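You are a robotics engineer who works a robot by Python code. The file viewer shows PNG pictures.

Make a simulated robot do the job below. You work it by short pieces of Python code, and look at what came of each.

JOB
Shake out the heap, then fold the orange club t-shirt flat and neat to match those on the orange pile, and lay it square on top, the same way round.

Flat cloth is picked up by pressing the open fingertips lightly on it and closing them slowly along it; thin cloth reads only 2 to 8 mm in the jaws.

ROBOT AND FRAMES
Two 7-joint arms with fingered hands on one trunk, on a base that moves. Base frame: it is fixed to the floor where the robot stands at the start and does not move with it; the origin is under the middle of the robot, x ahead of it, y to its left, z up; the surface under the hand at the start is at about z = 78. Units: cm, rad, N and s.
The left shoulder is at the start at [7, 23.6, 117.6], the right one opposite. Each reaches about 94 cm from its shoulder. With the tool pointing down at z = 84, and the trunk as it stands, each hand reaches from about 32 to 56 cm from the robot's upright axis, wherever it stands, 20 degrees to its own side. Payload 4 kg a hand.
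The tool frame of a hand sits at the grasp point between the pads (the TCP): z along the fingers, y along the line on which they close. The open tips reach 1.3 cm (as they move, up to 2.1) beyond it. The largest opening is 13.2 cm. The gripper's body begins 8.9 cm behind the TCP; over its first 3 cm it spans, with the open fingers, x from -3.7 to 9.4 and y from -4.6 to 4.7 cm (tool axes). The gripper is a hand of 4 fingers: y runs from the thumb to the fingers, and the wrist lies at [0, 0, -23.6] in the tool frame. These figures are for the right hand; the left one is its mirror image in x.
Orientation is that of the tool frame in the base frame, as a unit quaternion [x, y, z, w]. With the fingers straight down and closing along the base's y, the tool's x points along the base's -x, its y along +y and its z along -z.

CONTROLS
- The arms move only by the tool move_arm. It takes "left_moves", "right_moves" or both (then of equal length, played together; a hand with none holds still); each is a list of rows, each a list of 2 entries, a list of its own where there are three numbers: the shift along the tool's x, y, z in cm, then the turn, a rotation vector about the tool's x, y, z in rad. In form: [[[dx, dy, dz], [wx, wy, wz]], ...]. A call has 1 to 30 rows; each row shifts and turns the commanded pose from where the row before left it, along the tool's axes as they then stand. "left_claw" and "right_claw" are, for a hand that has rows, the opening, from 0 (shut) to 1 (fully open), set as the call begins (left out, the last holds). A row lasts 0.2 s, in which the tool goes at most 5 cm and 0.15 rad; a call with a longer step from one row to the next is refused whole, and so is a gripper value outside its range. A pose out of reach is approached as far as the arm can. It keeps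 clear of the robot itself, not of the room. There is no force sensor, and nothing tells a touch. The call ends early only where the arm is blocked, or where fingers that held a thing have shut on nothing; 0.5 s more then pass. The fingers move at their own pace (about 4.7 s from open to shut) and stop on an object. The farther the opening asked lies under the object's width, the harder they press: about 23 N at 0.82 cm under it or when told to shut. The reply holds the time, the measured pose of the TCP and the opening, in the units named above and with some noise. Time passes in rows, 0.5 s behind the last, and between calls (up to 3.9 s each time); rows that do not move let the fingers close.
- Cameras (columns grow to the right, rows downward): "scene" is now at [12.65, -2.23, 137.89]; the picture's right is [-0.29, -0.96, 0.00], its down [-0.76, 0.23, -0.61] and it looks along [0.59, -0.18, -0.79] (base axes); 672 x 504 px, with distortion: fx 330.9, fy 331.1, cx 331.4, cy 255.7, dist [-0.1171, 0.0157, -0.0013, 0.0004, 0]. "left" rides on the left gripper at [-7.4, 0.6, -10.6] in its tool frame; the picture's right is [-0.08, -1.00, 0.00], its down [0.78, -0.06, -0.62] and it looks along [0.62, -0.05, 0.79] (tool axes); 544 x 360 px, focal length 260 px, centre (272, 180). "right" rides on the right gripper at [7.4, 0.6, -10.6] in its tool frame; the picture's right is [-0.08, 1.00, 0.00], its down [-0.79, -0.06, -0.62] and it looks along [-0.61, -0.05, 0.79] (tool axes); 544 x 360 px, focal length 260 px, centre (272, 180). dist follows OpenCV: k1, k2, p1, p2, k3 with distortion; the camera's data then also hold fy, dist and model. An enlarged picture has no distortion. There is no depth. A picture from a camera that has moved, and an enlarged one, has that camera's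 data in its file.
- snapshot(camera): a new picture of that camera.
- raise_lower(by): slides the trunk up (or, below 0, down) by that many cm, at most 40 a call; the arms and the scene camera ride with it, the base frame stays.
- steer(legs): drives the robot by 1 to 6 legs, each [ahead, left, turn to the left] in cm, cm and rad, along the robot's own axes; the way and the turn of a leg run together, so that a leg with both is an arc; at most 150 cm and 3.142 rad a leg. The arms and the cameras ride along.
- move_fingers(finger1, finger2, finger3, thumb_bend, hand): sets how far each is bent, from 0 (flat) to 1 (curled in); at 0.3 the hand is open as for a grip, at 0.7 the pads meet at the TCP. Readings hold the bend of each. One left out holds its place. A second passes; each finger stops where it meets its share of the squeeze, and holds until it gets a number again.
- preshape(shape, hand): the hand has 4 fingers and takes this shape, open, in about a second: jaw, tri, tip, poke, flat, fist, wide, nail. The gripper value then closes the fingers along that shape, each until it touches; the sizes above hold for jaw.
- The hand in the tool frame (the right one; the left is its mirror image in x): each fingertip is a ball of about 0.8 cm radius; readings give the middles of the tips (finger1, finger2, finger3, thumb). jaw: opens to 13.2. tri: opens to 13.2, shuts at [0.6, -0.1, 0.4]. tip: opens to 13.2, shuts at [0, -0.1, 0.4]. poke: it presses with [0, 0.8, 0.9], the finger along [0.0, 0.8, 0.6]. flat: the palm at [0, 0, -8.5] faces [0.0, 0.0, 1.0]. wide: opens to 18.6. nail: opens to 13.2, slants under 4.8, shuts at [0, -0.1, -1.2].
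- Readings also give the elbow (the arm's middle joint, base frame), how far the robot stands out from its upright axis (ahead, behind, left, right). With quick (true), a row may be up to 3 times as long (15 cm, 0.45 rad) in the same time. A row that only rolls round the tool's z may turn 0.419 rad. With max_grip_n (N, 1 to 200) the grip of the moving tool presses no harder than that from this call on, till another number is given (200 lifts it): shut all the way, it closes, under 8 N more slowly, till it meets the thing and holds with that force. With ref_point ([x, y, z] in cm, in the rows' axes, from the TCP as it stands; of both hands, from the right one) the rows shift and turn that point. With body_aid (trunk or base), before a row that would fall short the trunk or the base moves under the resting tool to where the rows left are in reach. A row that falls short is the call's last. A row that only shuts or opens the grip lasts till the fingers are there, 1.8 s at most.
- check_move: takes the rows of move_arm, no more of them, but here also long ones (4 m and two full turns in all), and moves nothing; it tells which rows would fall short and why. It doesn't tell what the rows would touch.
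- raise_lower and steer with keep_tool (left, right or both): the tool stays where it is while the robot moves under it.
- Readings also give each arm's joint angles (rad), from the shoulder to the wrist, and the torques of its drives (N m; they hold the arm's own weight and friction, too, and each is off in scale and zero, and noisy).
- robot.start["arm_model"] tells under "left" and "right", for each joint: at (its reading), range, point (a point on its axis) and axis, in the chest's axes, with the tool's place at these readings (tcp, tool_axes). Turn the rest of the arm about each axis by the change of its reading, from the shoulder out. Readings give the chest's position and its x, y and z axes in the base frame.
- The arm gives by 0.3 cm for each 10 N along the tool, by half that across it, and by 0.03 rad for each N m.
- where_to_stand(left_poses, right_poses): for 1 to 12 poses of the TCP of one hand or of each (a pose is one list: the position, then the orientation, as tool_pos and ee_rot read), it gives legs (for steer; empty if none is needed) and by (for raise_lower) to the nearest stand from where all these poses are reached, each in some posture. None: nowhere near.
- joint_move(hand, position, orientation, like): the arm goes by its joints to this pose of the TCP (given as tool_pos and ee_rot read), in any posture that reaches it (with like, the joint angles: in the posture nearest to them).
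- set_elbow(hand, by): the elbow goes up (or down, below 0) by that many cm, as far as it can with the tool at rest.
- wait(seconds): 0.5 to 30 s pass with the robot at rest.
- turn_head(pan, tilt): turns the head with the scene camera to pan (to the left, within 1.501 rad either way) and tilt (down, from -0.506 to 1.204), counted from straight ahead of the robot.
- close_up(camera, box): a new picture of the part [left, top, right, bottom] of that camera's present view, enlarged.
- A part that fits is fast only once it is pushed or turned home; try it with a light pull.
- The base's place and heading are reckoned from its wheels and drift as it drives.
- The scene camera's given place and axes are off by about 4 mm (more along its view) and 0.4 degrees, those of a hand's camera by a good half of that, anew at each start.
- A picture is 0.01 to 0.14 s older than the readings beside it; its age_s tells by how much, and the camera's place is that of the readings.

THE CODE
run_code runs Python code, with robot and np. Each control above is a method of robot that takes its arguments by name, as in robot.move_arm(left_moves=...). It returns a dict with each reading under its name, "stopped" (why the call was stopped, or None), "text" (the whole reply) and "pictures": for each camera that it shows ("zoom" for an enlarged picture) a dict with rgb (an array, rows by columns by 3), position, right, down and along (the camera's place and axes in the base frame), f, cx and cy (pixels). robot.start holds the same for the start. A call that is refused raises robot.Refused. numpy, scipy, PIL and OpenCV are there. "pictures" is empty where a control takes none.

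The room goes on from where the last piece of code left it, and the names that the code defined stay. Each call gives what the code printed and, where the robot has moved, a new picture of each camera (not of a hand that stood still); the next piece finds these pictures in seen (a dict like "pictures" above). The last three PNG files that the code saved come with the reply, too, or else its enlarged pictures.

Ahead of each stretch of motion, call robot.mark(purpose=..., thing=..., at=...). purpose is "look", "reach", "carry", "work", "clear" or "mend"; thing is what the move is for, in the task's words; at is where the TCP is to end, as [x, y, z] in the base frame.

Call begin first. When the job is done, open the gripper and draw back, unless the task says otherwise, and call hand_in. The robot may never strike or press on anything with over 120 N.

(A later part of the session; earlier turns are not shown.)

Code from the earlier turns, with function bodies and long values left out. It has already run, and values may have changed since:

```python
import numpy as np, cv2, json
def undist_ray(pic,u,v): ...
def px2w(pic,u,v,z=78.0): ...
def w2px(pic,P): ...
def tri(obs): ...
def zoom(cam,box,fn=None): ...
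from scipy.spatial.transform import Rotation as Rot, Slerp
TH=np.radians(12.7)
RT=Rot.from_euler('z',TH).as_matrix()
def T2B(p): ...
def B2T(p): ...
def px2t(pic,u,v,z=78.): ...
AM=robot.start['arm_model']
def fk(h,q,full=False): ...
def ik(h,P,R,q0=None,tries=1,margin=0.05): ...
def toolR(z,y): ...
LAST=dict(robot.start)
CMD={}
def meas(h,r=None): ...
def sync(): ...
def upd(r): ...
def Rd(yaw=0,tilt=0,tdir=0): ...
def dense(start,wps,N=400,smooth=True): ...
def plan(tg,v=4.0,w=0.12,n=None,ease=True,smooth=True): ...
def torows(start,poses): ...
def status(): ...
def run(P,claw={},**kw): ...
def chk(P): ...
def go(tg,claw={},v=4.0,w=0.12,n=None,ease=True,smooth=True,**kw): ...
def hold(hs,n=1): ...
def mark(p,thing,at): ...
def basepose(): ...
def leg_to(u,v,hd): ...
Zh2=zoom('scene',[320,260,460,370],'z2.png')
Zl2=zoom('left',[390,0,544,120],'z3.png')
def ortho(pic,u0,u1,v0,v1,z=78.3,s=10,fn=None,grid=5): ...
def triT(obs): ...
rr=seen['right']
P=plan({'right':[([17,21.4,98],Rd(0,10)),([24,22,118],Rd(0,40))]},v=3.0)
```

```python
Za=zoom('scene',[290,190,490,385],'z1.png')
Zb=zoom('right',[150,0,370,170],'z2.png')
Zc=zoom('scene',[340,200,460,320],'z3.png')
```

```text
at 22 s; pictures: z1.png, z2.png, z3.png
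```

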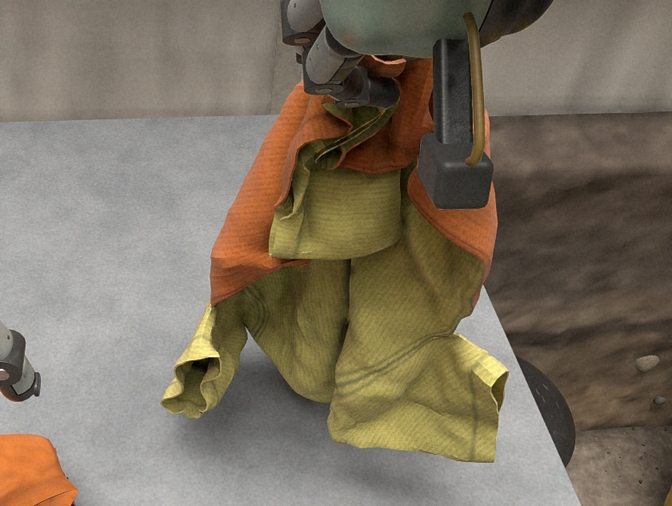

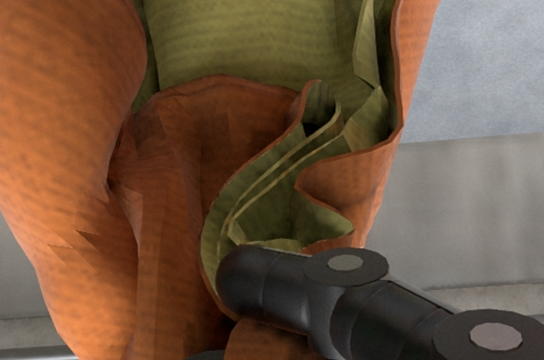

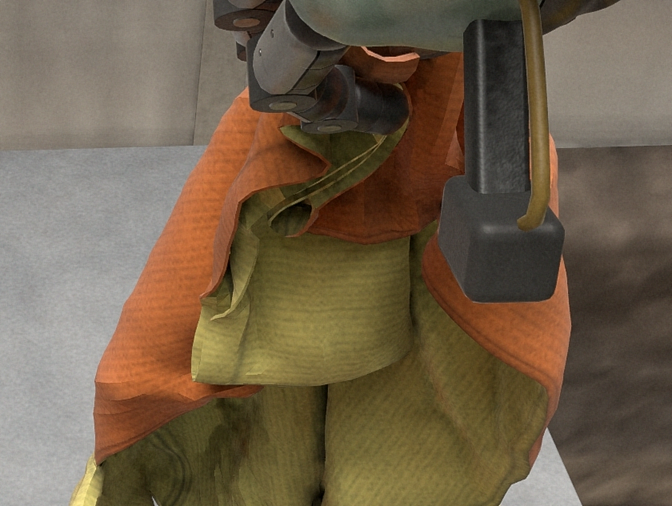

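```python
Rh=Rd(35,65,35)
P=plan({'right':[([30,24,136],Rh)]},v=3.0)
print(len(P['right']),chk(P))
mark('work','heap',[30,24,136])
def shake_poses(h,amp=7,n=3,d=(0,0,1)):
    p,R=CMD[h]; d=np.array(d,float); out=[]
    for i in range(n): out+= [(p+d*amp,R),(p-d*amp*0.4,R)]
    out.append((p,R)); return out
run(P)
run({'right':shake_poses('right',8,3)},quick=True)
upd(robot.turn_head(pan=-0.1,tilt=0.55))
status(); print(LAST['right_fingertips'])
```

```text
9 every row is in reach
right fingertips at the last pose, as now bent (base frame): [[68.0, -7.6, 134.0], [67.6, -5.0, 135.7], [69.3, -6.1, 138.1], [68.6, -6.7, 136.0]]
left T [ 13.92  47.09 105.92] err [-0.01  0.02  0.01] ang 0.000 grip 13.19 q [2.512, 0.607, -1.974, 2.253, -1.211, 0.682, -1.52]
right T [ 29.95  23.97 135.98] err [-0.05 -0.03 -0.02] ang 0.002 grip 0.0 q [2.564, 0.904, -1.658, 2.03, -0.97, 0.143, 0.846]
t 29.4 chest [-24.49  33.04 117.57] stopped None
[[2.34, -0.85, 0.03], [-0.01, 1.44, 0.88], [-2.29, -0.73, 0.14], [0.03, -0.48, 0.18]]
at 30 s; pictures: scene, right
```

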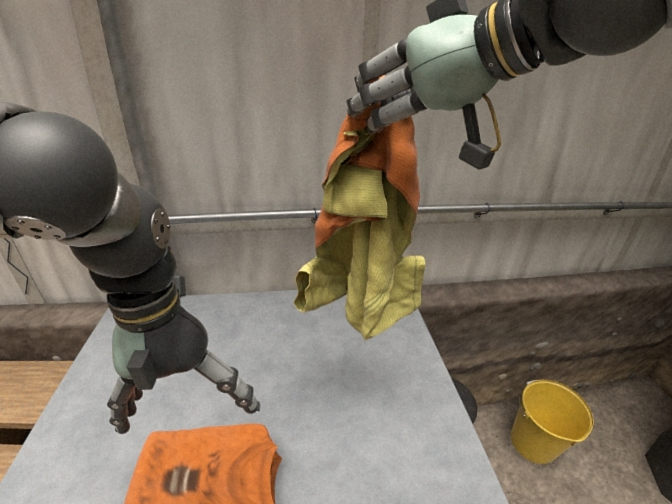

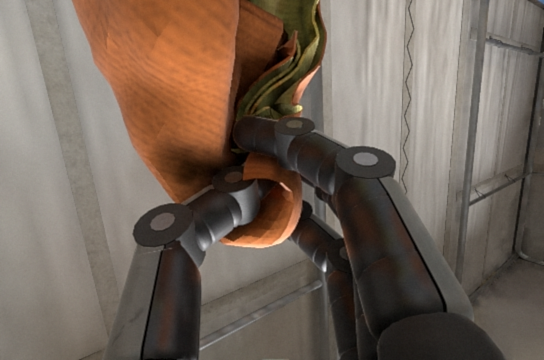

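```python
Za=zoom('scene',[260,70,470,345],'z1.png')
Zb=zoom('scene',[300,90,440,230],'z2.png')
Zc=zoom('scene',[285,195,435,345],'z3.png')
s3=seen['scene']
def px2u(pic,x,y,u):
    o,d=undist_ray(pic,x,y); o=B2T(o); d=d@RT; return o+d*(u-o[0])/d[0]
for p in [(367,338),(298,308),(424,258),(386,217),(323,210),(317,248),(418,207)]: print(p,px2u(s3,*p,29))
```

```text
(367, 338) [29.   22.17 99.53]
(298, 308) [ 29.    33.45 107.21]
(424, 258) [ 29.    14.55 115.16]
(386, 217) [ 29.    20.91 122.05]
(323, 210) [ 29.    29.36 123.42]
(317, 248) [ 29.    30.26 117.77]
(418, 207) [ 29.    16.62 123.34]
at 30 s; pictures: z1.png, z2.png, z3.png
```

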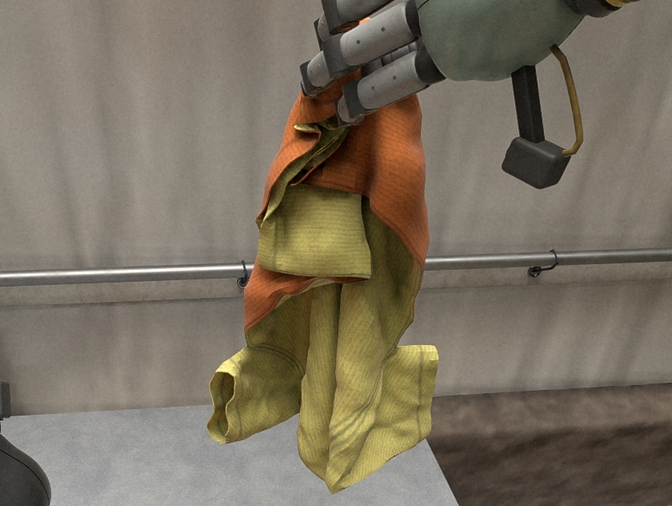

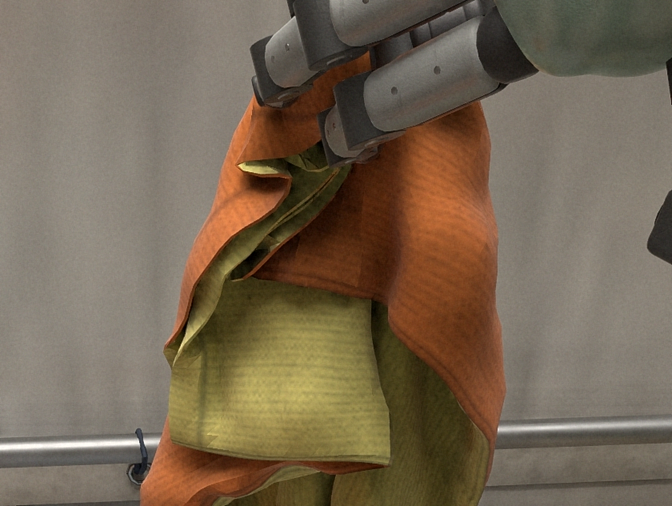

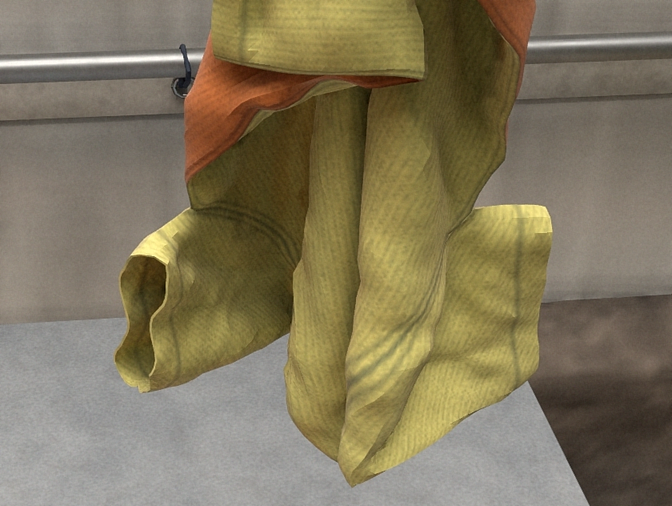

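```python
for u in (23,26,29,32): print(u,px2u(Zb,172,442,u),px2u(Zb,390,465,u),px2u(Zb,245,277,u))
print('right TCP px',w2px(Zb,T2B(meas('right')[0])))
def chest():
    return np.array(LAST['chest position']),np.array(LAST['chest axes']).T
def ikT(h,p,R,q0=None,base=None,tries=1):
    if base is None:
        c,A=chest()
    else:
        c=T2B([base[0]+0.3,base[1],base[3] if len(base)>3 else 117.6]); A=Rot.from_euler('z',TH+np.radians(base[2])).as_matrix()
    return ik(h,A.T@(T2B(p)-c),A.T@RT@R,q0 if q0 is not None else LAST[h+'_joint angles'],tries)
for zdir in ([0,-1,0],[0.3,-1,0],[0.3,-1,-0.3],[0.5,-1,0]):
    R=toolR(zdir,[1,0,0]); print(zdir,ikT('left',[26,42,123],R),ikT('left',[26,29,123],R))
Rl=toolR([0.3,-1,0],[1,0,0])
P=plan({'left':[([23,42,123],Rl)]},v=3)
print(len(P['left']),chk(P))
```

```text
23 [ 23.    29.66 125.88] [ 23.    22.46 124.74] [ 23.    27.42 131.1 ]
26 [ 26.    29.43 124.54] [ 26.    21.59 123.29] [ 26.    27.   130.22]
29 [ 29.    29.21 123.19] [ 29.    20.72 121.84] [ 29.    26.57 129.34]
32 [ 32.    28.98 121.84] [ 32.    19.85 120.39] [ 32.    26.15 128.47]
right TCP px [[324.09  64.83]]
[0, -1, 0] (np.float64(3.916229060491801e-05), array([ 1.97,  1.17, -1.94,  1.94,  0.21,  0.82, -2.93])) (np.float64(4.0951816901156123e-05), array([ 1.88,  0.9 , -1.84,  1.97,  0.19,  0.51, -2.94]))
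[0.3, -1, 0] (np.float64(9.40177290780451e-05), array([ 2.28,  1.27, -2.23,  2.18,  0.17,  0.43, -2.95])) (np.float64(5.588181440571056e-05), array([ 1.98,  0.97, -1.9 ,  2.2 ,  0.14,  0.08, -2.94]))
[0.3, -1, -0.3] (np.float64(7.585996433328184e-05), array([ 2.48,  1.19, -2.21,  2.13, -0.15,  0.52, -2.95])) (np.float64(4.0635031260561264e-05), array([ 2.2 ,  0.91, -1.89,  2.13, -0.18,  0.21, -2.84]))
[0.5, -1, 0] (np.float64(0.00018801196317049304), array([ 2.43,  1.31, -2.35,  2.31,  0.12,  0.18, -2.95])) (np.float64(7.165813301289173e-05), array([ 2.02,  0.97, -1.9 ,  2.31,  0.09, -0.2 , -2.92]))
19 every row is in reach
left fingertips at the last pose, as now bent (base frame): [[64.0, 12.9, 125.4], [64.0, 12.9, 123.1], [64.0, 12.9, 120.8], [50.9, 5.6, 123.1]]
at 30 s; pictures: scene
```

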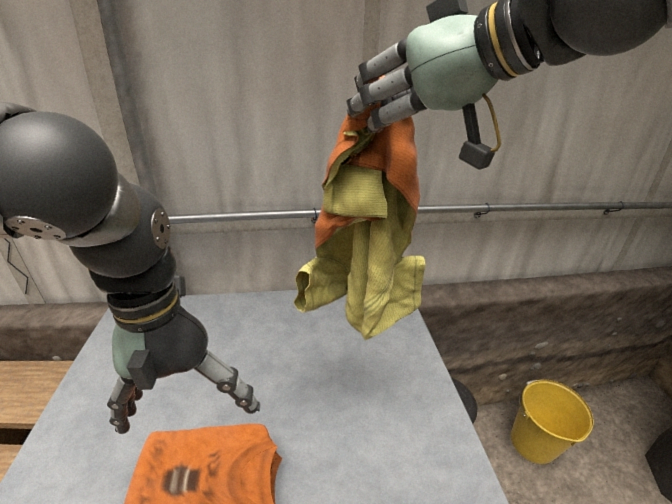

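```python
Rl=toolR([0.2,-1,0],[-1,0,0])
print(ikT('left',[24,41,124],Rl))
P=plan({'left':[([24,41,124],Rl)]},v=3)
print(len(P['left']),chk(P))
mark('reach','hem corner of the orange t-shirt',[26.5,28,124.5])
run(P,claw={'left':0.7}); status()
```

```text
(np.float64(0.001192181771151493), array([ 1.76,  1.31, -1.59,  2.17, -0.04,  0.51,  0.16]))
21 every row is in reach
left fingertips at the last pose, as now bent (base frame): [[51.9, 5.4, 121.8], [51.9, 5.4, 124.1], [51.9, 5.4, 126.4], [65.6, 11.6, 124.1]]
left T [ 23.87  41.04 124.08] err [-0.13  0.04  0.08] ang 0.006 grip 9.25 q [1.67, 1.314, -1.466, 2.182, -0.077, 0.515, 0.152]
right T [ 29.94  24.04 136.02] err [-0.06  0.04  0.02] ang 0.001 grip 0.0 q [2.562, 0.904, -1.658, 2.03, -0.97, 0.143, 0.846]
t 35.0 chest [-24.49  33.16 117.63] stopped None
at 35 s; pictures: scene, left
```

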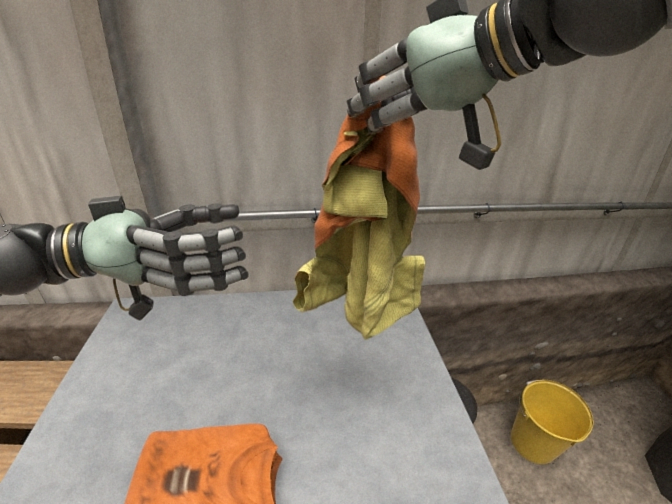

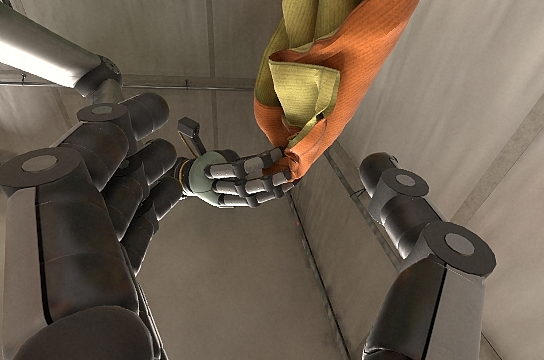

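```python
Zl=zoom('left',[220,20,420,190],'z1.png')
Zb=zoom('scene',[300,120,420,240],'z2.png')
Zl_b=zoom('left',[250,0,430,120],'z3.png')
```

```text
at 35 s; pictures: z1.png, z2.png, z3.png
```

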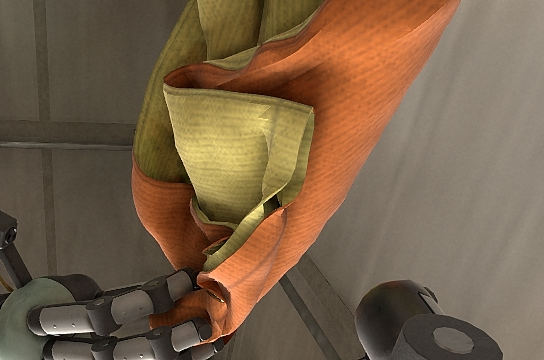

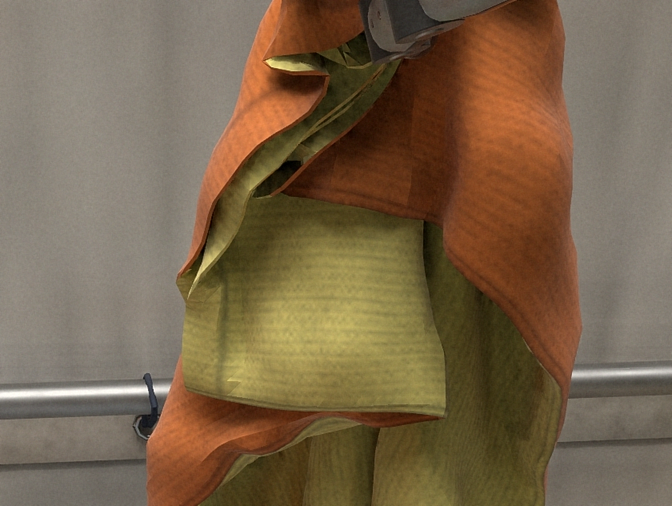

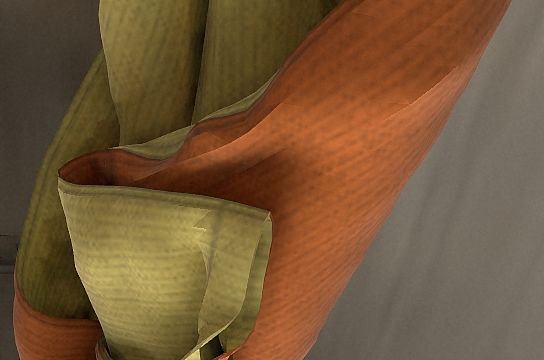

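```python
print('corner',triT([(Zl,313,107),(Zb,185,392)]),triT([(Zl_b,271,212),(Zb,185,392)]))
print('fold end',triT([(Zl,164,87),(Zb,445,416)]))
print('stitch',triT([(Zl_b,220,200),(Zb,219,402)]))
print('orange hem kink',triT([(Zl,286,208),(Zb,178,277)]))
print('yellow hem kink',triT([(Zl,264,200),(Zb,190,300)]))
print('other corner',triT([(Zl,192,200),(Zb,440,222)]),triT([(Zl,205,255),(Zb,283,192)]))
```

```text
corner (array([ 31.83,  29.29, 122.28]), array([0.42, 0.42])) (array([ 31.85,  29.29, 122.28]), array([0.43, 0.43]))
fold end (array([ 27.05,  21.6 , 123.45]), array([0.57, 0.57]))
stitch (array([ 30.71,  28.21, 122.33]), array([0.37, 0.37]))
orange hem kink (array([ 31.46,  29.57, 126.49]), array([0.48, 0.48]))
yellow hem kink (array([ 30.42,  29.3 , 126.16]), array([0.55, 0.55]))
other corner (array([ 28.96,  22.01, 129.15]), array([0.83, 0.83])) (array([ 28.74,  26.81, 130.12]), array([0.72, 0.72]))
at 35 s; pictures: none, as the robot has not moved
```

```python
Rl=toolR([-0.25,-0.97,0],[-1,0,0])
P=plan({'left':[([31.4,34.5,124.1],Rl),([30.2,27.7,124.1],Rl)]},v=2)
print(len(P['left']),chk(P))
mark('reach','hem corner of the orange t-shirt',[30.2,27.7,124.1])
run(P,claw={'left':0.33}); status()
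Zl=zoom('left',[160,20,400,220],'z1.png')
Zb=zoom('scene',[280,120,420,250],'z2.png')
```

```text
11 every row is in reach
left fingertips at the last pose, as now bent (base frame): [[62.0, -3.2, 121.9], [62.0, -3.2, 124.2], [62.0, -3.2, 126.5], [73.0, -3.3, 124.2]]
left T [ 30.05  27.7  124.17] err [-0.15  0.    0.07] ang 0.004 grip 4.28 q [1.658, 0.695, -1.504, 1.585, -0.035, 0.93, 0.108]
right T [ 29.97  23.96 136.02] err [-0.03 -0.04  0.02] ang 0.002 grip 0.0 q [2.566, 0.904, -1.656, 2.03, -0.972, 0.147, 0.846]
t 38.1 chest [-24.4   33.06 117.51] stopped None
at 39 s; pictures: scene, left, z1.png, z2.png
```

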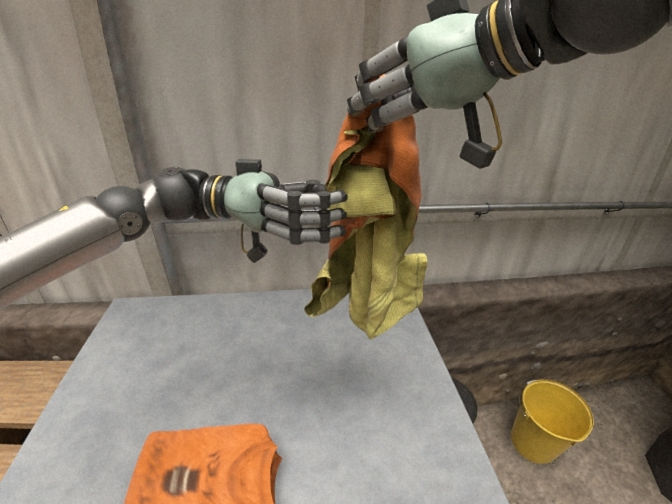

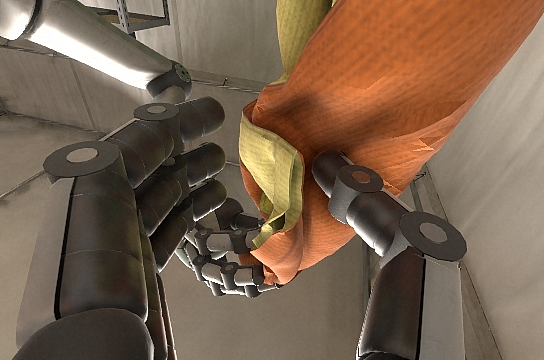

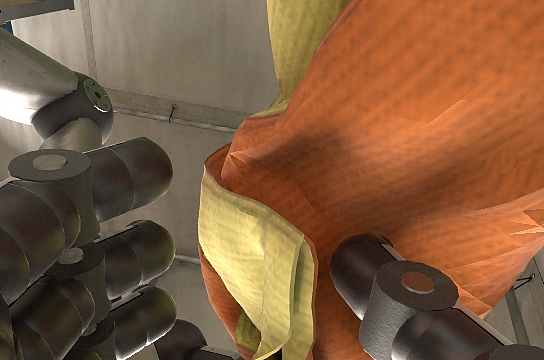

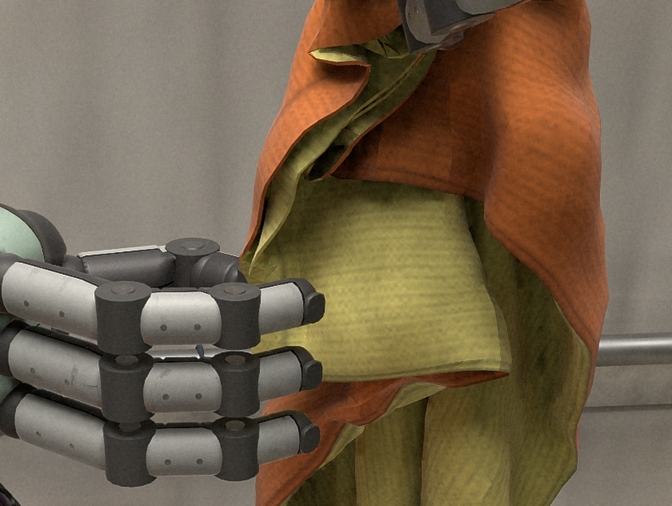

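```python
go({'left':[([30.4,27.4,124.6],Rl)]},claw={'left':0.0},n=8,ease=False)
status(); print(LAST['left_fingertips'])
Zl=zoom('left',[160,60,400,260],'z1.png')
```

```text
left T [ 30.25  27.49 124.64] err [-0.15  0.09  0.04] ang 0.005 grip 0.0 q [1.663, 0.684, -1.499, 1.571, -0.04, 0.934, 0.113]
right T [ 29.97  23.97 136.02] err [-0.03 -0.03  0.02] ang 0.002 grip 0.0 q [2.566, 0.904, -1.656, 2.03, -0.972, 0.147, 0.846]
t 43.0 chest [-24.4   33.06 117.51] stopped None
[[-2.29, -1.18, -0.03], [-0.03, 1.41, 0.9], [2.25, -0.83, 0.01], [0.08, -0.17, 0.34]]
at 44 s; pictures: scene, left, z1.png
```

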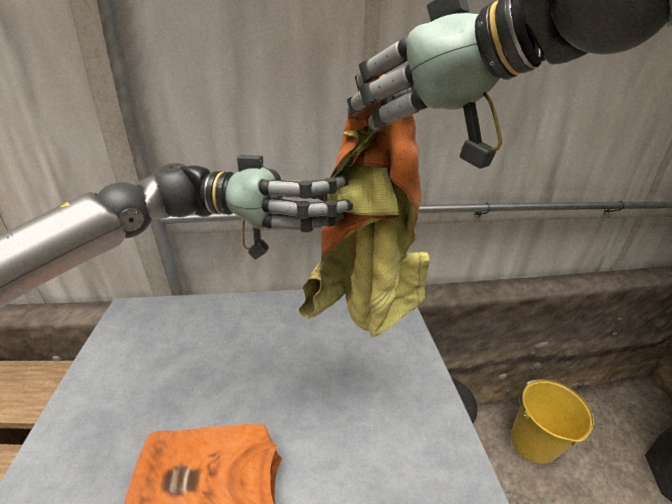

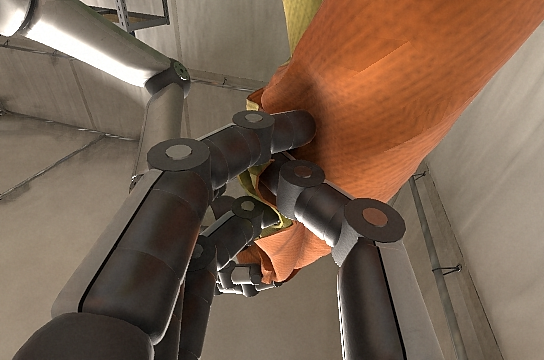

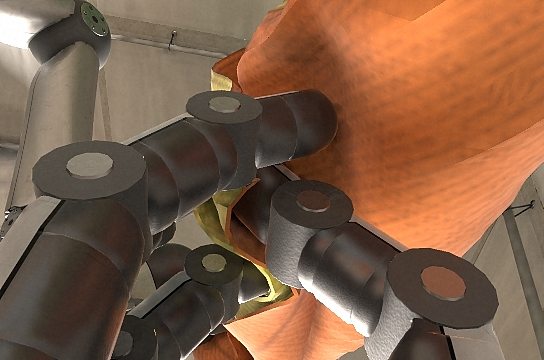

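```python
for zt in (117.6,127.6,135):
  for zd in ([0.4,-0.4,-0.8],[0.6,-0.4,-0.7],[0.2,-0.7,-0.7],[0,0,-1]):
    R=toolR(zd,[-1,0,0])
    e,q=ikT('left',[30,42,134],R,base=(-24.7,33.2,0,zt)); print(zt,zd,round(e,2),q)
print('lay poses')
for base in [(-12,52,0,117.6),(-12,52,-30,117.6),(-12,52,-30,127.6),(-12,55,-45,127.6)]:
  print(base)
  for nm,v,z,tl in [('start',84,127,0),('mid',65,103,15),('end',44,80,35)]:
    Rl_=toolR([0.5,np.tan(np.radians(tl)),-1],[0,1,0]); Rr_=toolR([0.1,np.tan(np.radians(tl)),-1],[0,1,0])
    a=ikT('left',[58,v,z],Rl_,q0=AM['left']['at'],base=base); b=ikT('right',[28,v,z],Rr_,q0=AM['right']['at'],base=base)
    print('  ',nm,round(a[0],1),a[1],round(b[0],1),b[1])
```

```text
117.6 [0.4, -0.4, -0.8] 0.0 [ 2.75  0.53 -2.03  1.55 -1.05  0.82 -0.16]
117.6 [0.6, -0.4, -0.7] 0.0 [ 2.68  0.67 -1.83  1.78 -1.1   0.47 -0.01]
117.6 [0.2, -0.7, -0.7] 0.0 [ 2.6   0.69 -2.    1.52 -0.8   1.01 -0.03]
117.6 [0, 0, -1] 5.58 [ 2.78 -0.06 -2.52  1.13 -1.42  1.39 -0.83]
127.6 [0.4, -0.4, -0.8] 0.0 [ 2.55  0.69 -1.89  1.83 -1.06  0.54 -0.08]
127.6 [0.6, -0.4, -0.7] 0.0 [ 2.48  0.79 -1.75  2.03 -1.08  0.24  0.06]
127.6 [0.2, -0.7, -0.7] 0.0 [ 2.36  0.84 -1.82  1.75 -0.87  0.75 -0.09]
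127.6 [0, 0, -1] 0.39 [ 2.64 -0.09 -2.52  1.14 -1.42  1.35 -0.82]
135 [0.4, -0.4, -0.8] 0.0 [ 2.4   0.76 -1.85  1.98 -1.03  0.36 -0.05]
135 [0.6, -0.4, -0.7] 0.0 [ 2.33  0.84 -1.75  2.17 -1.04  0.06  0.08]
135 [0.2, -0.7, -0.7] 0.0 [ 2.21  0.92 -1.79  1.87 -0.84  0.6  -0.13]
135 [0, 0, -1] 0.0 [ 2.66  0.05 -2.49  1.46 -0.91  1.16 -0.28]
lay poses
(-12, 52, 0, 117.6)
   start 0.0 [ 2.53  0.34 -2.49  0.97 -1.22  0.79 -2.59] 8.5 [ 2.87 -0.35 -2.1   1.18 -0.23  1.3   2.41]
   mid 0.0 [ 2.26  0.06 -2.37  1.4  -1.07  0.29 -1.84] 0.0 [ 2.23  0.09 -1.75  1.93 -0.98  0.39  1.98]
   end 4.5 [ 1.09 -0.35 -0.96  0.59 -0.85 -1.59 -2.95] 0.0 [ 1.7   0.92 -2.21  2.24 -0.49 -0.09  1.09]
(-12, 52, -30, 117.6)
   start 13.1 [ 2.92  1.06 -2.52  1.24 -1.42  0.19 -2.66] 15.9 [ 2.92 -0.35 -1.62  1.29 -0.38  1.06  2.15]
   mid 0.0 [ 2.54  0.84 -2.52  1.9  -1.39  0.01 -1.75] 1.5 [ 2.3  -0.35 -1.66  1.6  -0.81  0.54  1.72]
   end 0.0 [ 1.66 -0.05 -2.52  0.94 -1.4   0.17 -1.53] 0.0 [ 1.61  0.25 -2.01  1.83 -0.58  0.17  1.03]
(-12, 52, -30, 127.6)
   start 11.1 [ 2.84  1.2  -2.52  1.38 -1.42  0.09 -2.61] 16.2 [ 2.92 -0.35 -1.64  1.49 -0.32  0.89  2.21]
   mid 0.0 [ 2.31  0.88 -2.51  1.92 -1.29 -0.18 -1.68] 2.8 [ 1.84 -0.35 -1.61  1.63 -1.09  0.16  1.52]
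   end 0.0 [ 1.34 -0.14 -2.52  0.48 -1.36  0.1  -1.69] 0.0 [ 1.35  0.22 -2.    1.63 -0.58  0.1   0.81]
(-12, 55, -45, 127.6)
   start 35.7 [ 2.92  0.62 -2.52  2.46 -1.42  0.34 -1.01] 17.2 [ 2.92 -0.35 -1.46  1.53 -0.36  0.84  2.07]
   mid 5.6 [ 2.35  1.27 -2.52  1.92 -1.42 -0.34 -1.74] 7.0 [ 1.83 -0.35 -1.6   1.72 -0.97  0.17  1.37]
   end 0.0 [ 1.49  0.22 -2.52  0.97 -1.31  0.06 -1.39] 0.0 [ 1.39 -0.07 -2.07  1.39 -0.59  0.32  0.72]
at 44 s; pictures: none, as the robot has not moved
```

```python
Rl=toolR([0.1,-0.85,-0.5],[-1,0,0])
pr,Rr=CMD['right']
P=plan({'left':[([30,36.5,134],Rl)],'right':[([30,24.5,134],Rr)]},v=2.5)
print(len(P['left']),chk(P))
mark('work','orange t-shirt',[30,36.5,134])
run(P); status(); print(LAST['left_fingertips'])
Za=zoom('scene',[210,70,470,345],'z1.png')
```

```text
8 every row is in reach
left fingertips at the last pose, as now bent (base frame): [[66.0, 7.4, 132.2], [64.2, 4.7, 133.5], [66.4, 4.9, 136.1], [65.5, 5.6, 133.9]]
right fingertips at the last pose, as now bent (base frame): [[67.9, -7.1, 132.0], [67.5, -4.3, 133.7], [69.2, -5.6, 136.1], [68.5, -6.1, 134.0]]
left T [ 29.77  36.57 134.07] err [-0.23  0.07  0.07] ang 0.004 grip 0.0 q [2.323, 0.777, -1.703, 1.585, -0.656, 0.906, 0.124]
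right T [ 29.82  24.57 134.02] err [-0.18  0.07  0.02] ang 0.001 grip 0.0 q [2.536, 0.915, -1.656, 2.084, -0.958, 0.098, 0.867]
t 46.2 chest [-24.44  33.08 117.52] stopped None
[[-2.29, -1.18, -0.03], [-0.03, 1.41, 0.9], [2.25, -0.83, 0.01], [0.01, -0.09, 0.11]]
at 47 s; pictures: scene, right, left, z1.png
```

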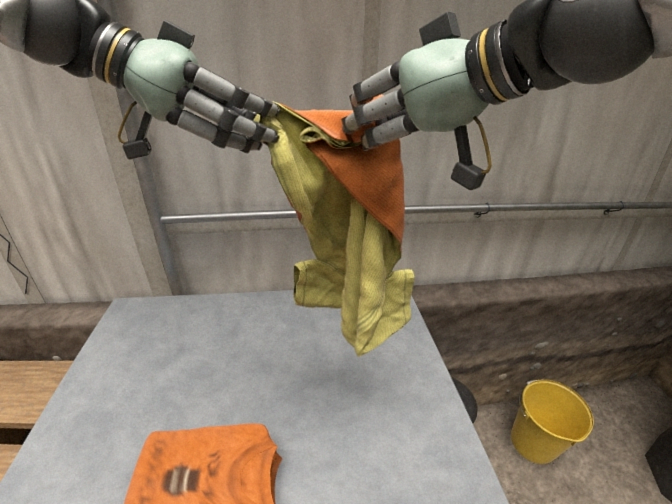

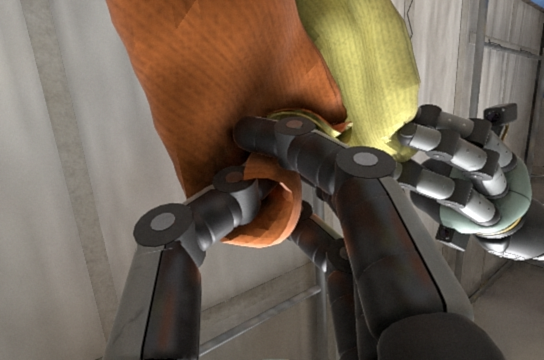

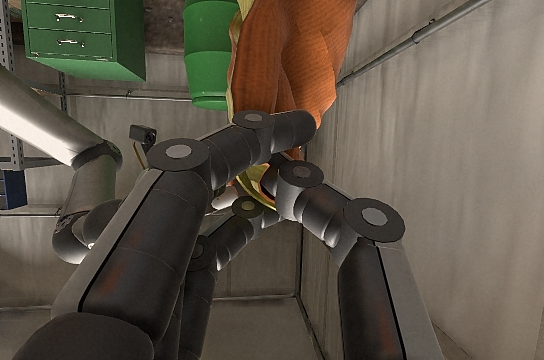

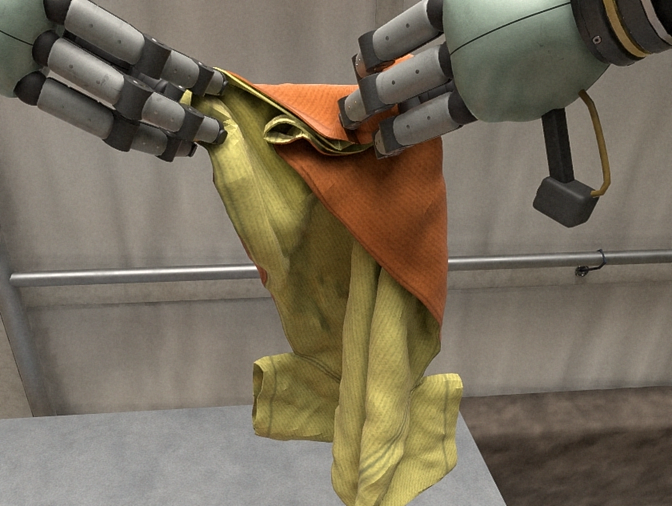

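```python
pr,Rr=CMD['right']; pl,Rl=CMD['left']
Rl2=toolR([0.2,-0.7,-0.7],[-1,0,0])
Rr2=toolR([0.45,0.85,-0.2],[-0.85,0.45,0])
P=plan({'left':[([30,36.5,134],Rl),([30,36.5,136],Rl2)],'right':[(pr-Rr[:,2]*7+[0,-2,0],Rr),([20,12,124],Rr2)]},v=2.5)
P={h:[CMD[h]]*7+P[h] for h in P}
print(len(P['left']),chk(P))
mark('clear','orange t-shirt',[20,12,124])
run(P,claw={'right':0.6}); status(); print(LAST['left_fingertips'])
```

```text
19 every row is in reach
left fingertips at the last pose, as now bent (base frame): [[65.9, 7.9, 134.7], [64.3, 4.8, 135.3], [66.4, 4.5, 137.8], [65.4, 5.7, 135.9]]
right fingertips at the last pose, as now bent (base frame): [[61.6, -20.9, 121.8], [59.9, -19.1, 123.9], [61.9, -20.0, 126.3], [61.4, -20.2, 124.0]]
left T [ 29.8   36.44 136.06] err [-0.2  -0.06  0.06] ang 0.003 grip 0.0 q [2.567, 0.593, -1.89, 1.463, -0.827, 0.97, 0.033]
right T [ 19.94  11.98 124.08] err [-0.06 -0.02  0.08] ang 0.004 grip 7.85 q [2.251, 1.717, -1.696, 2.311, -0.541, 0.586, 0.213]
t 53.9 chest [-24.51  32.98 117.57] stopped None
[[-2.29, -1.18, -0.03], [-0.03, 1.46, 0.91], [2.23, -1.12, -0.03], [0.01, -0.09, 0.11]]
at 54 s; pictures: scene, right, left
```

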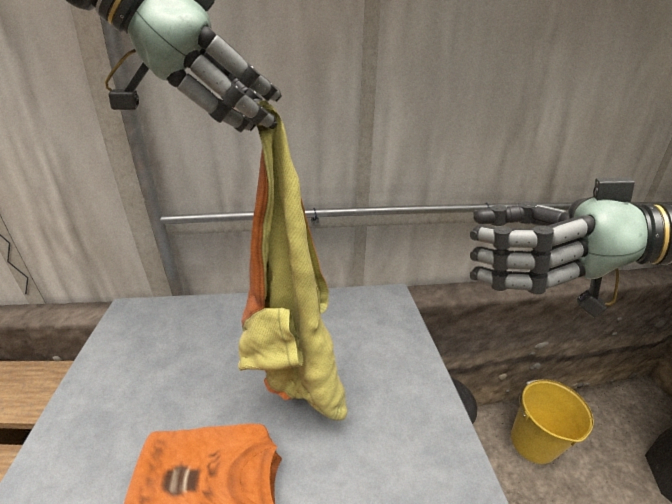

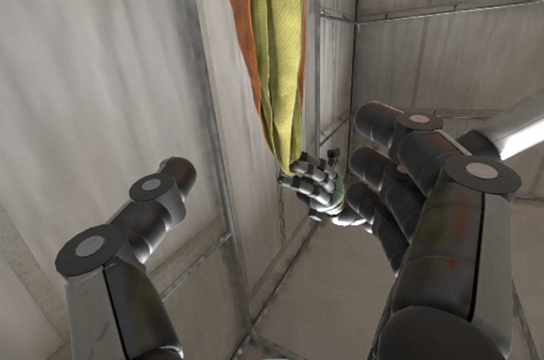

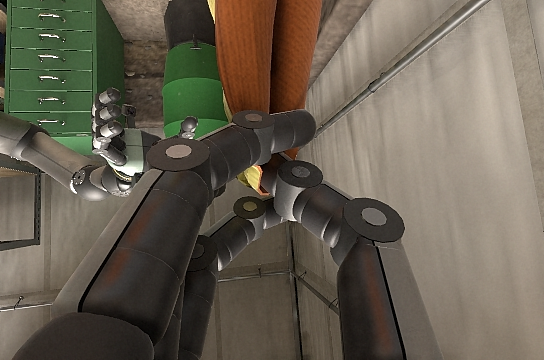

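```python
Za=zoom('scene',[170,90,420,430],'z1.png')
Zb=zoom('scene',[230,230,370,400],'z2.png')
Zr=zoom('right',[200,0,380,200],'z3.png')
for u in (30,35,40): print(px2u(seen['scene'],326,308,u))
```

```text
[ 30.    28.97 105.99]
[ 35.    28.59 101.67]
[40.   28.2  97.36]
at 56 s; pictures: z1.png, z2.png, z3.png
```

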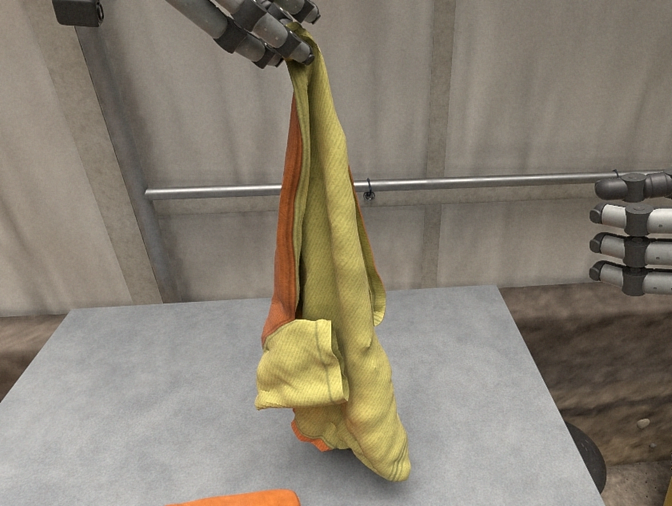

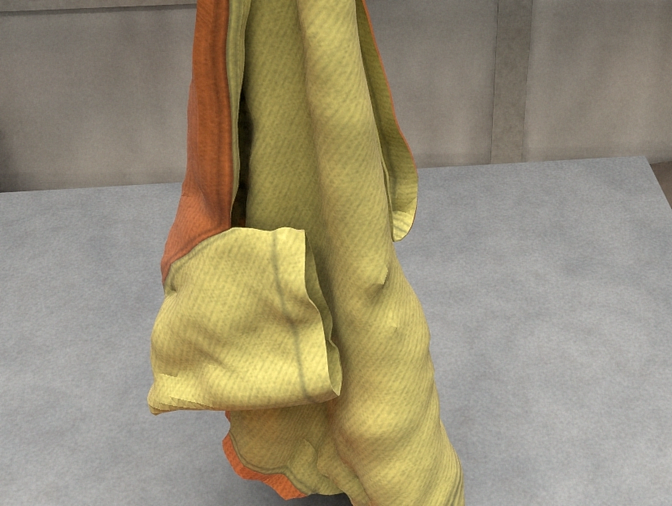

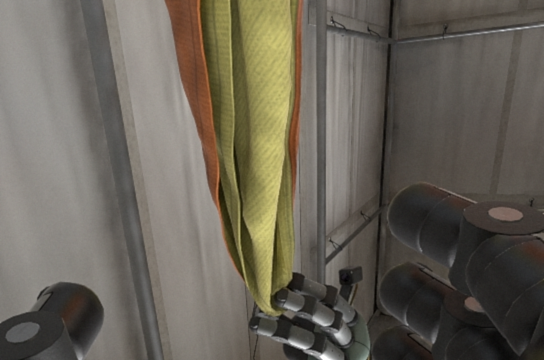

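```python
Rr2=toolR([0.1,0.9,-0.35],[-1,0,0])
P=plan({'right':[([35,14,104],Rr2)]},v=3)
print(len(P['right']),chk(P))
mark('reach','second hem corner of the orange t-shirt',[36,29,103])
run(P); status()
Zb=zoom('scene',[270,230,390,360],'z2.png')
```

```text
11 every row is in reach
right fingertips at the last pose, as now bent (base frame): [[70.7, -16.0, 101.6], [70.4, -15.2, 103.7], [70.2, -14.4, 105.8], [80.0, -14.1, 104.1]]
left T [ 29.79  36.46 136.06] err [-0.21 -0.04  0.06] ang 0.003 grip 0.0 q [2.569, 0.597, -1.888, 1.47, -0.829, 0.969, 0.037]
right T [ 34.97  14.16 103.99] err [-0.03  0.16 -0.01] ang 0.005 grip 7.85 q [1.871, 1.11, -2.046, 1.623, -0.244, 0.934, -0.347]
t 58.4 chest [-24.39  33.01 117.62] stopped None
at 58 s; pictures: scene, right, z2.png
```

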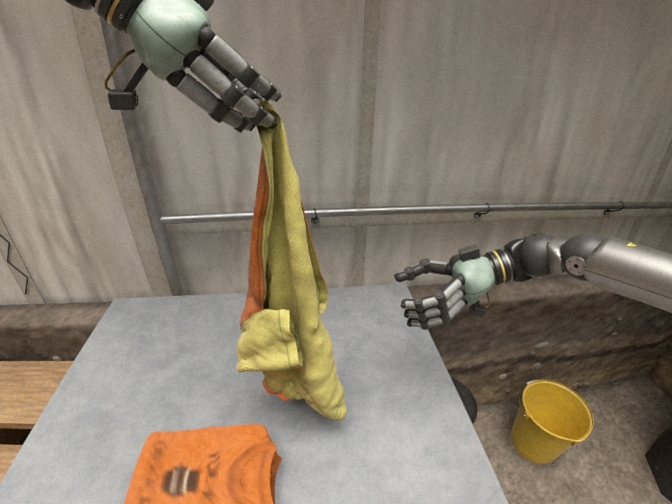

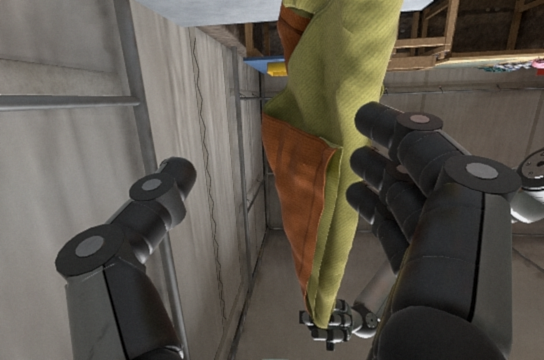

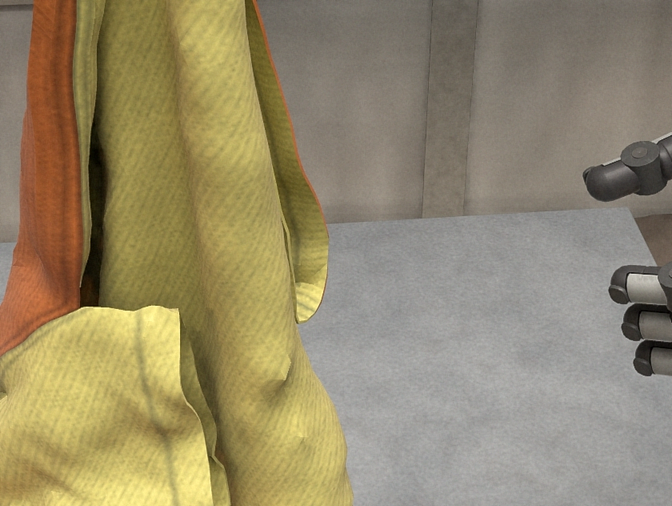

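```python
Zr=zoom('right',[240,80,400,230],'z1.png')
Zb=zoom('scene',[295,260,360,330],'z2.png')
Zr2=zoom('right',[220,60,420,340],'z3.png')
rr=seen['right']
print(triT([(seen['scene'],323,312),(rr,336,149)]))
```

```text
(array([ 29.94,  29.49, 105.8 ]), array([0.35, 0.35]))
at 58 s; pictures: z1.png, z2.png, z3.png
```

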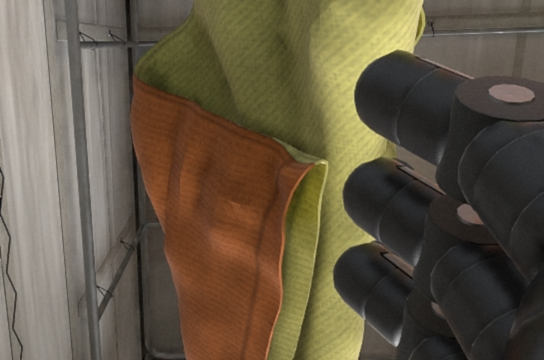

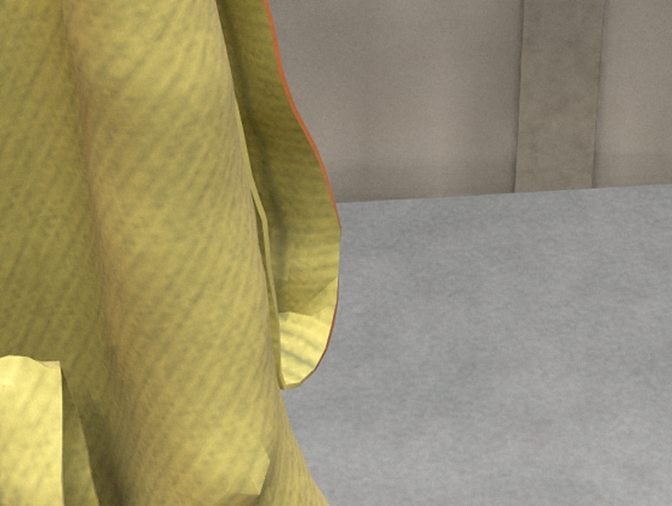

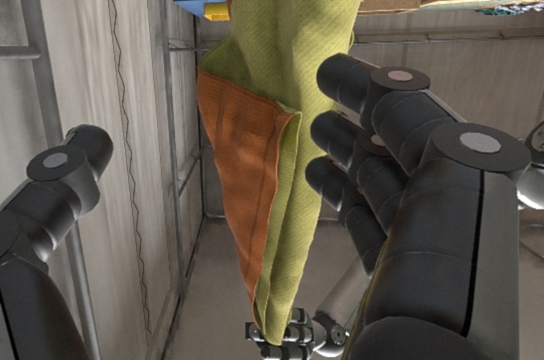

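```python
def ray_close(pa,xy,pb,pts):
    for q in pts: print('   ',q,triT([(pa,*xy),(pb,*q)]))
print('seam end');ray_close(Zb,(300,383),Zr,[(312,163),(320,163)])
print('back corner');ray_close(Zb,(282,384),Zr,[(327,163)])
print('front kink');ray_close(Zb,(341,230),Zr,[(287,205),(283,235),(281,270)])
print('back kink');ray_close(Zb,(265,220),Zr,[(322,210),(318,250),(312,280)])
def px2v(pic,x,y,v):
    o,d=undist_ray(pic,x,y); o=B2T(o); d=d@RT; return o+d*(v-o[1])/d[1]
for v in (29,31,33,35): print('fold end',px2v(Zr,133,75,v),'mid seam',px2v(Zr,230,125,v),'body edge',px2v(rr,375,100,v))
for u in (24,27,30): print('silh',px2u(Zb,265,250,u))
```

```text
seam end
    (312, 163) (array([ 29.84,  29.58, 105.67]), array([0.38, 0.38]))
    (320, 163) (array([ 29.56,  29.6 , 105.77]), array([0.27, 0.27]))
back corner
    (327, 163) (array([ 29.26,  30.02, 105.92]), array([0.18, 0.18]))
front kink
    (287, 205) (array([ 31.37,  28.54, 107.84]), array([0.29, 0.29]))
    (283, 235) (array([ 31.18,  28.49, 108.71]), array([0.29, 0.29]))
    (281, 270) (array([ 30.87,  28.38, 109.75]), array([0.93, 0.93]))
back kink
    (322, 210) (array([ 29.88,  30.33, 108.88]), array([0.71, 0.71]))
    (318, 250) (array([ 29.53,  30.27, 110.15]), array([0.09, 0.09]))
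    (312, 280) (array([ 29.4 ,  30.15, 111.05]), array([0.74, 0.74]))
fold end [ 37.8   29.   101.95] mid seam [ 33.67  29.   104.16] body edge [ 26.71  29.   101.23]
fold end [ 38.13  31.   102.03] mid seam [ 33.7  31.  104.4] body edge [ 26.23  31.   101.26]
fold end [ 38.46  33.   102.11] mid seam [ 33.72  33.   104.64] body edge [ 25.74  33.   101.28]
fold end [ 38.79  35.   102.18] mid seam [ 33.75  35.   104.88] body edge [ 25.26  35.   101.31]
silh [ 24.    30.55 113.64]
silh [ 27.    30.42 111.25]
silh [ 30.    30.28 108.86]
at 58 s; pictures: none, as the robot has not moved
```

```python
Rr3=toolR([0.78,0.55,-0.3],[-0.576,0.817,0])
P=plan({'right':[([28.2,22.5,108.3],Rr3),([29.3,28.4,108],Rr3)]},v=2.2)
print(len(P['right']),chk(P))
mark('reach','second hem corner of the orange t-shirt',[32.4,29.2,107.1])
run(P,claw={'right':0.34}); status()
Zb=zoom('scene',[270,230,390,360],'z2.png')
Zr=zoom('right',[170,60,400,260],'z1.png')
```

```text
12 every row is in reach
right fingertips at the last pose, as now bent (base frame): [[62.8, 0.8, 105.7], [63.2, 1.3, 107.9], [63.7, 1.8, 110.1], [70.3, -5.3, 108.0]]
left T [ 29.82  36.6  136.08] err [-0.18  0.1   0.08] ang 0.005 grip 0.0 q [2.569, 0.595, -1.89, 1.464, -0.829, 0.97, 0.033]
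right T [ 29.25  28.45 108.  ] err [-0.05  0.05  0.  ] ang 0.004 grip 4.56 q [0.717, 0.654, -0.429, 2.461, -1.185, -0.801, 0.236]
t 63.8 chest [-24.42  33.1  117.56] stopped None
at 65 s; pictures: scene, right, z2.png, z1.png
```

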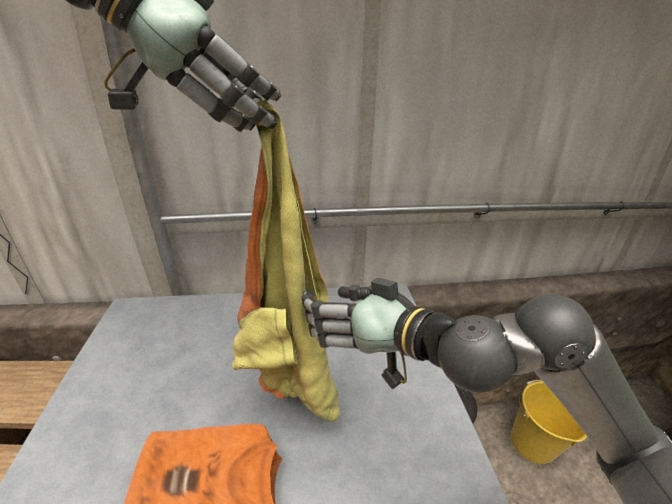

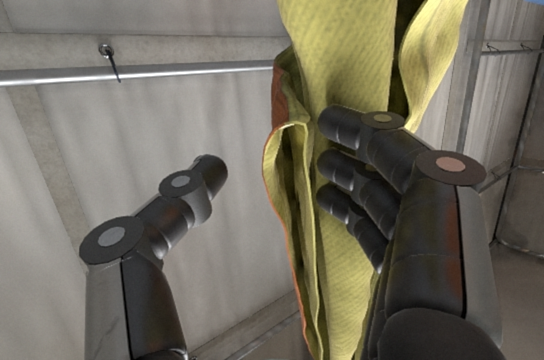

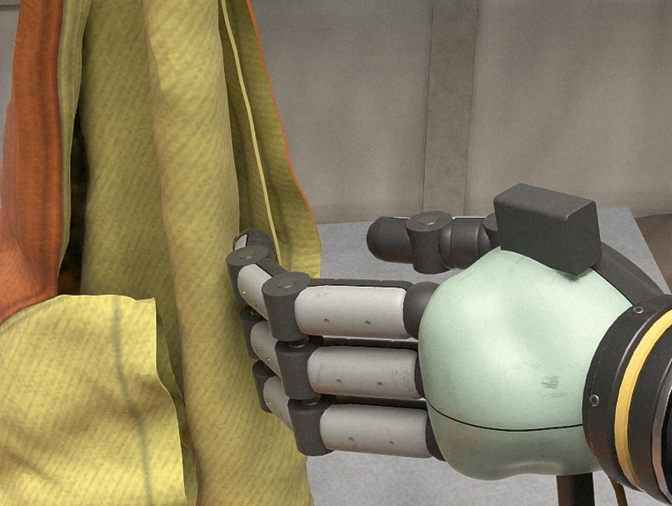

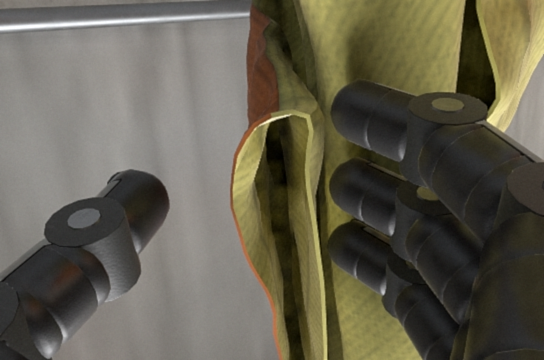

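```python
print('front kink',triT([(Zb,319,245),(Zr,232,190)]),'back edge',triT([(Zb,276,240),(Zr,318,240)]))
p,R=CMD['right']
go({'right':[(p+R[:,2]*3.3+np.array([0.3,-0.1,0]),R)]},v=1.2)
status()
Zb=zoom('scene',[270,230,390,360],'z2.png')
Zr=zoom('right',[170,60,400,260],'z1.png')
```

```text
front kink (array([ 30.82,  28.94, 108.37]), array([0.14, 0.14])) back edge (array([ 29.06,  30.8 , 110.11]), array([0.09, 0.09]))
left T [ 29.82  36.61 136.08] err [-0.18  0.11  0.08] ang 0.005 grip 0.0 q [2.569, 0.595, -1.888, 1.464, -0.829, 0.97, 0.033]
right T [ 32.16  30.13 107.07] err [-0.01  0.01  0.06] ang 0.006 grip 4.56 q [0.695, 0.578, -0.459, 2.349, -1.084, -0.836, 0.059]
t 65.9 chest [-24.4   33.1  117.57] stopped None
at 67 s; pictures: scene, right, z2.png, z1.png
```

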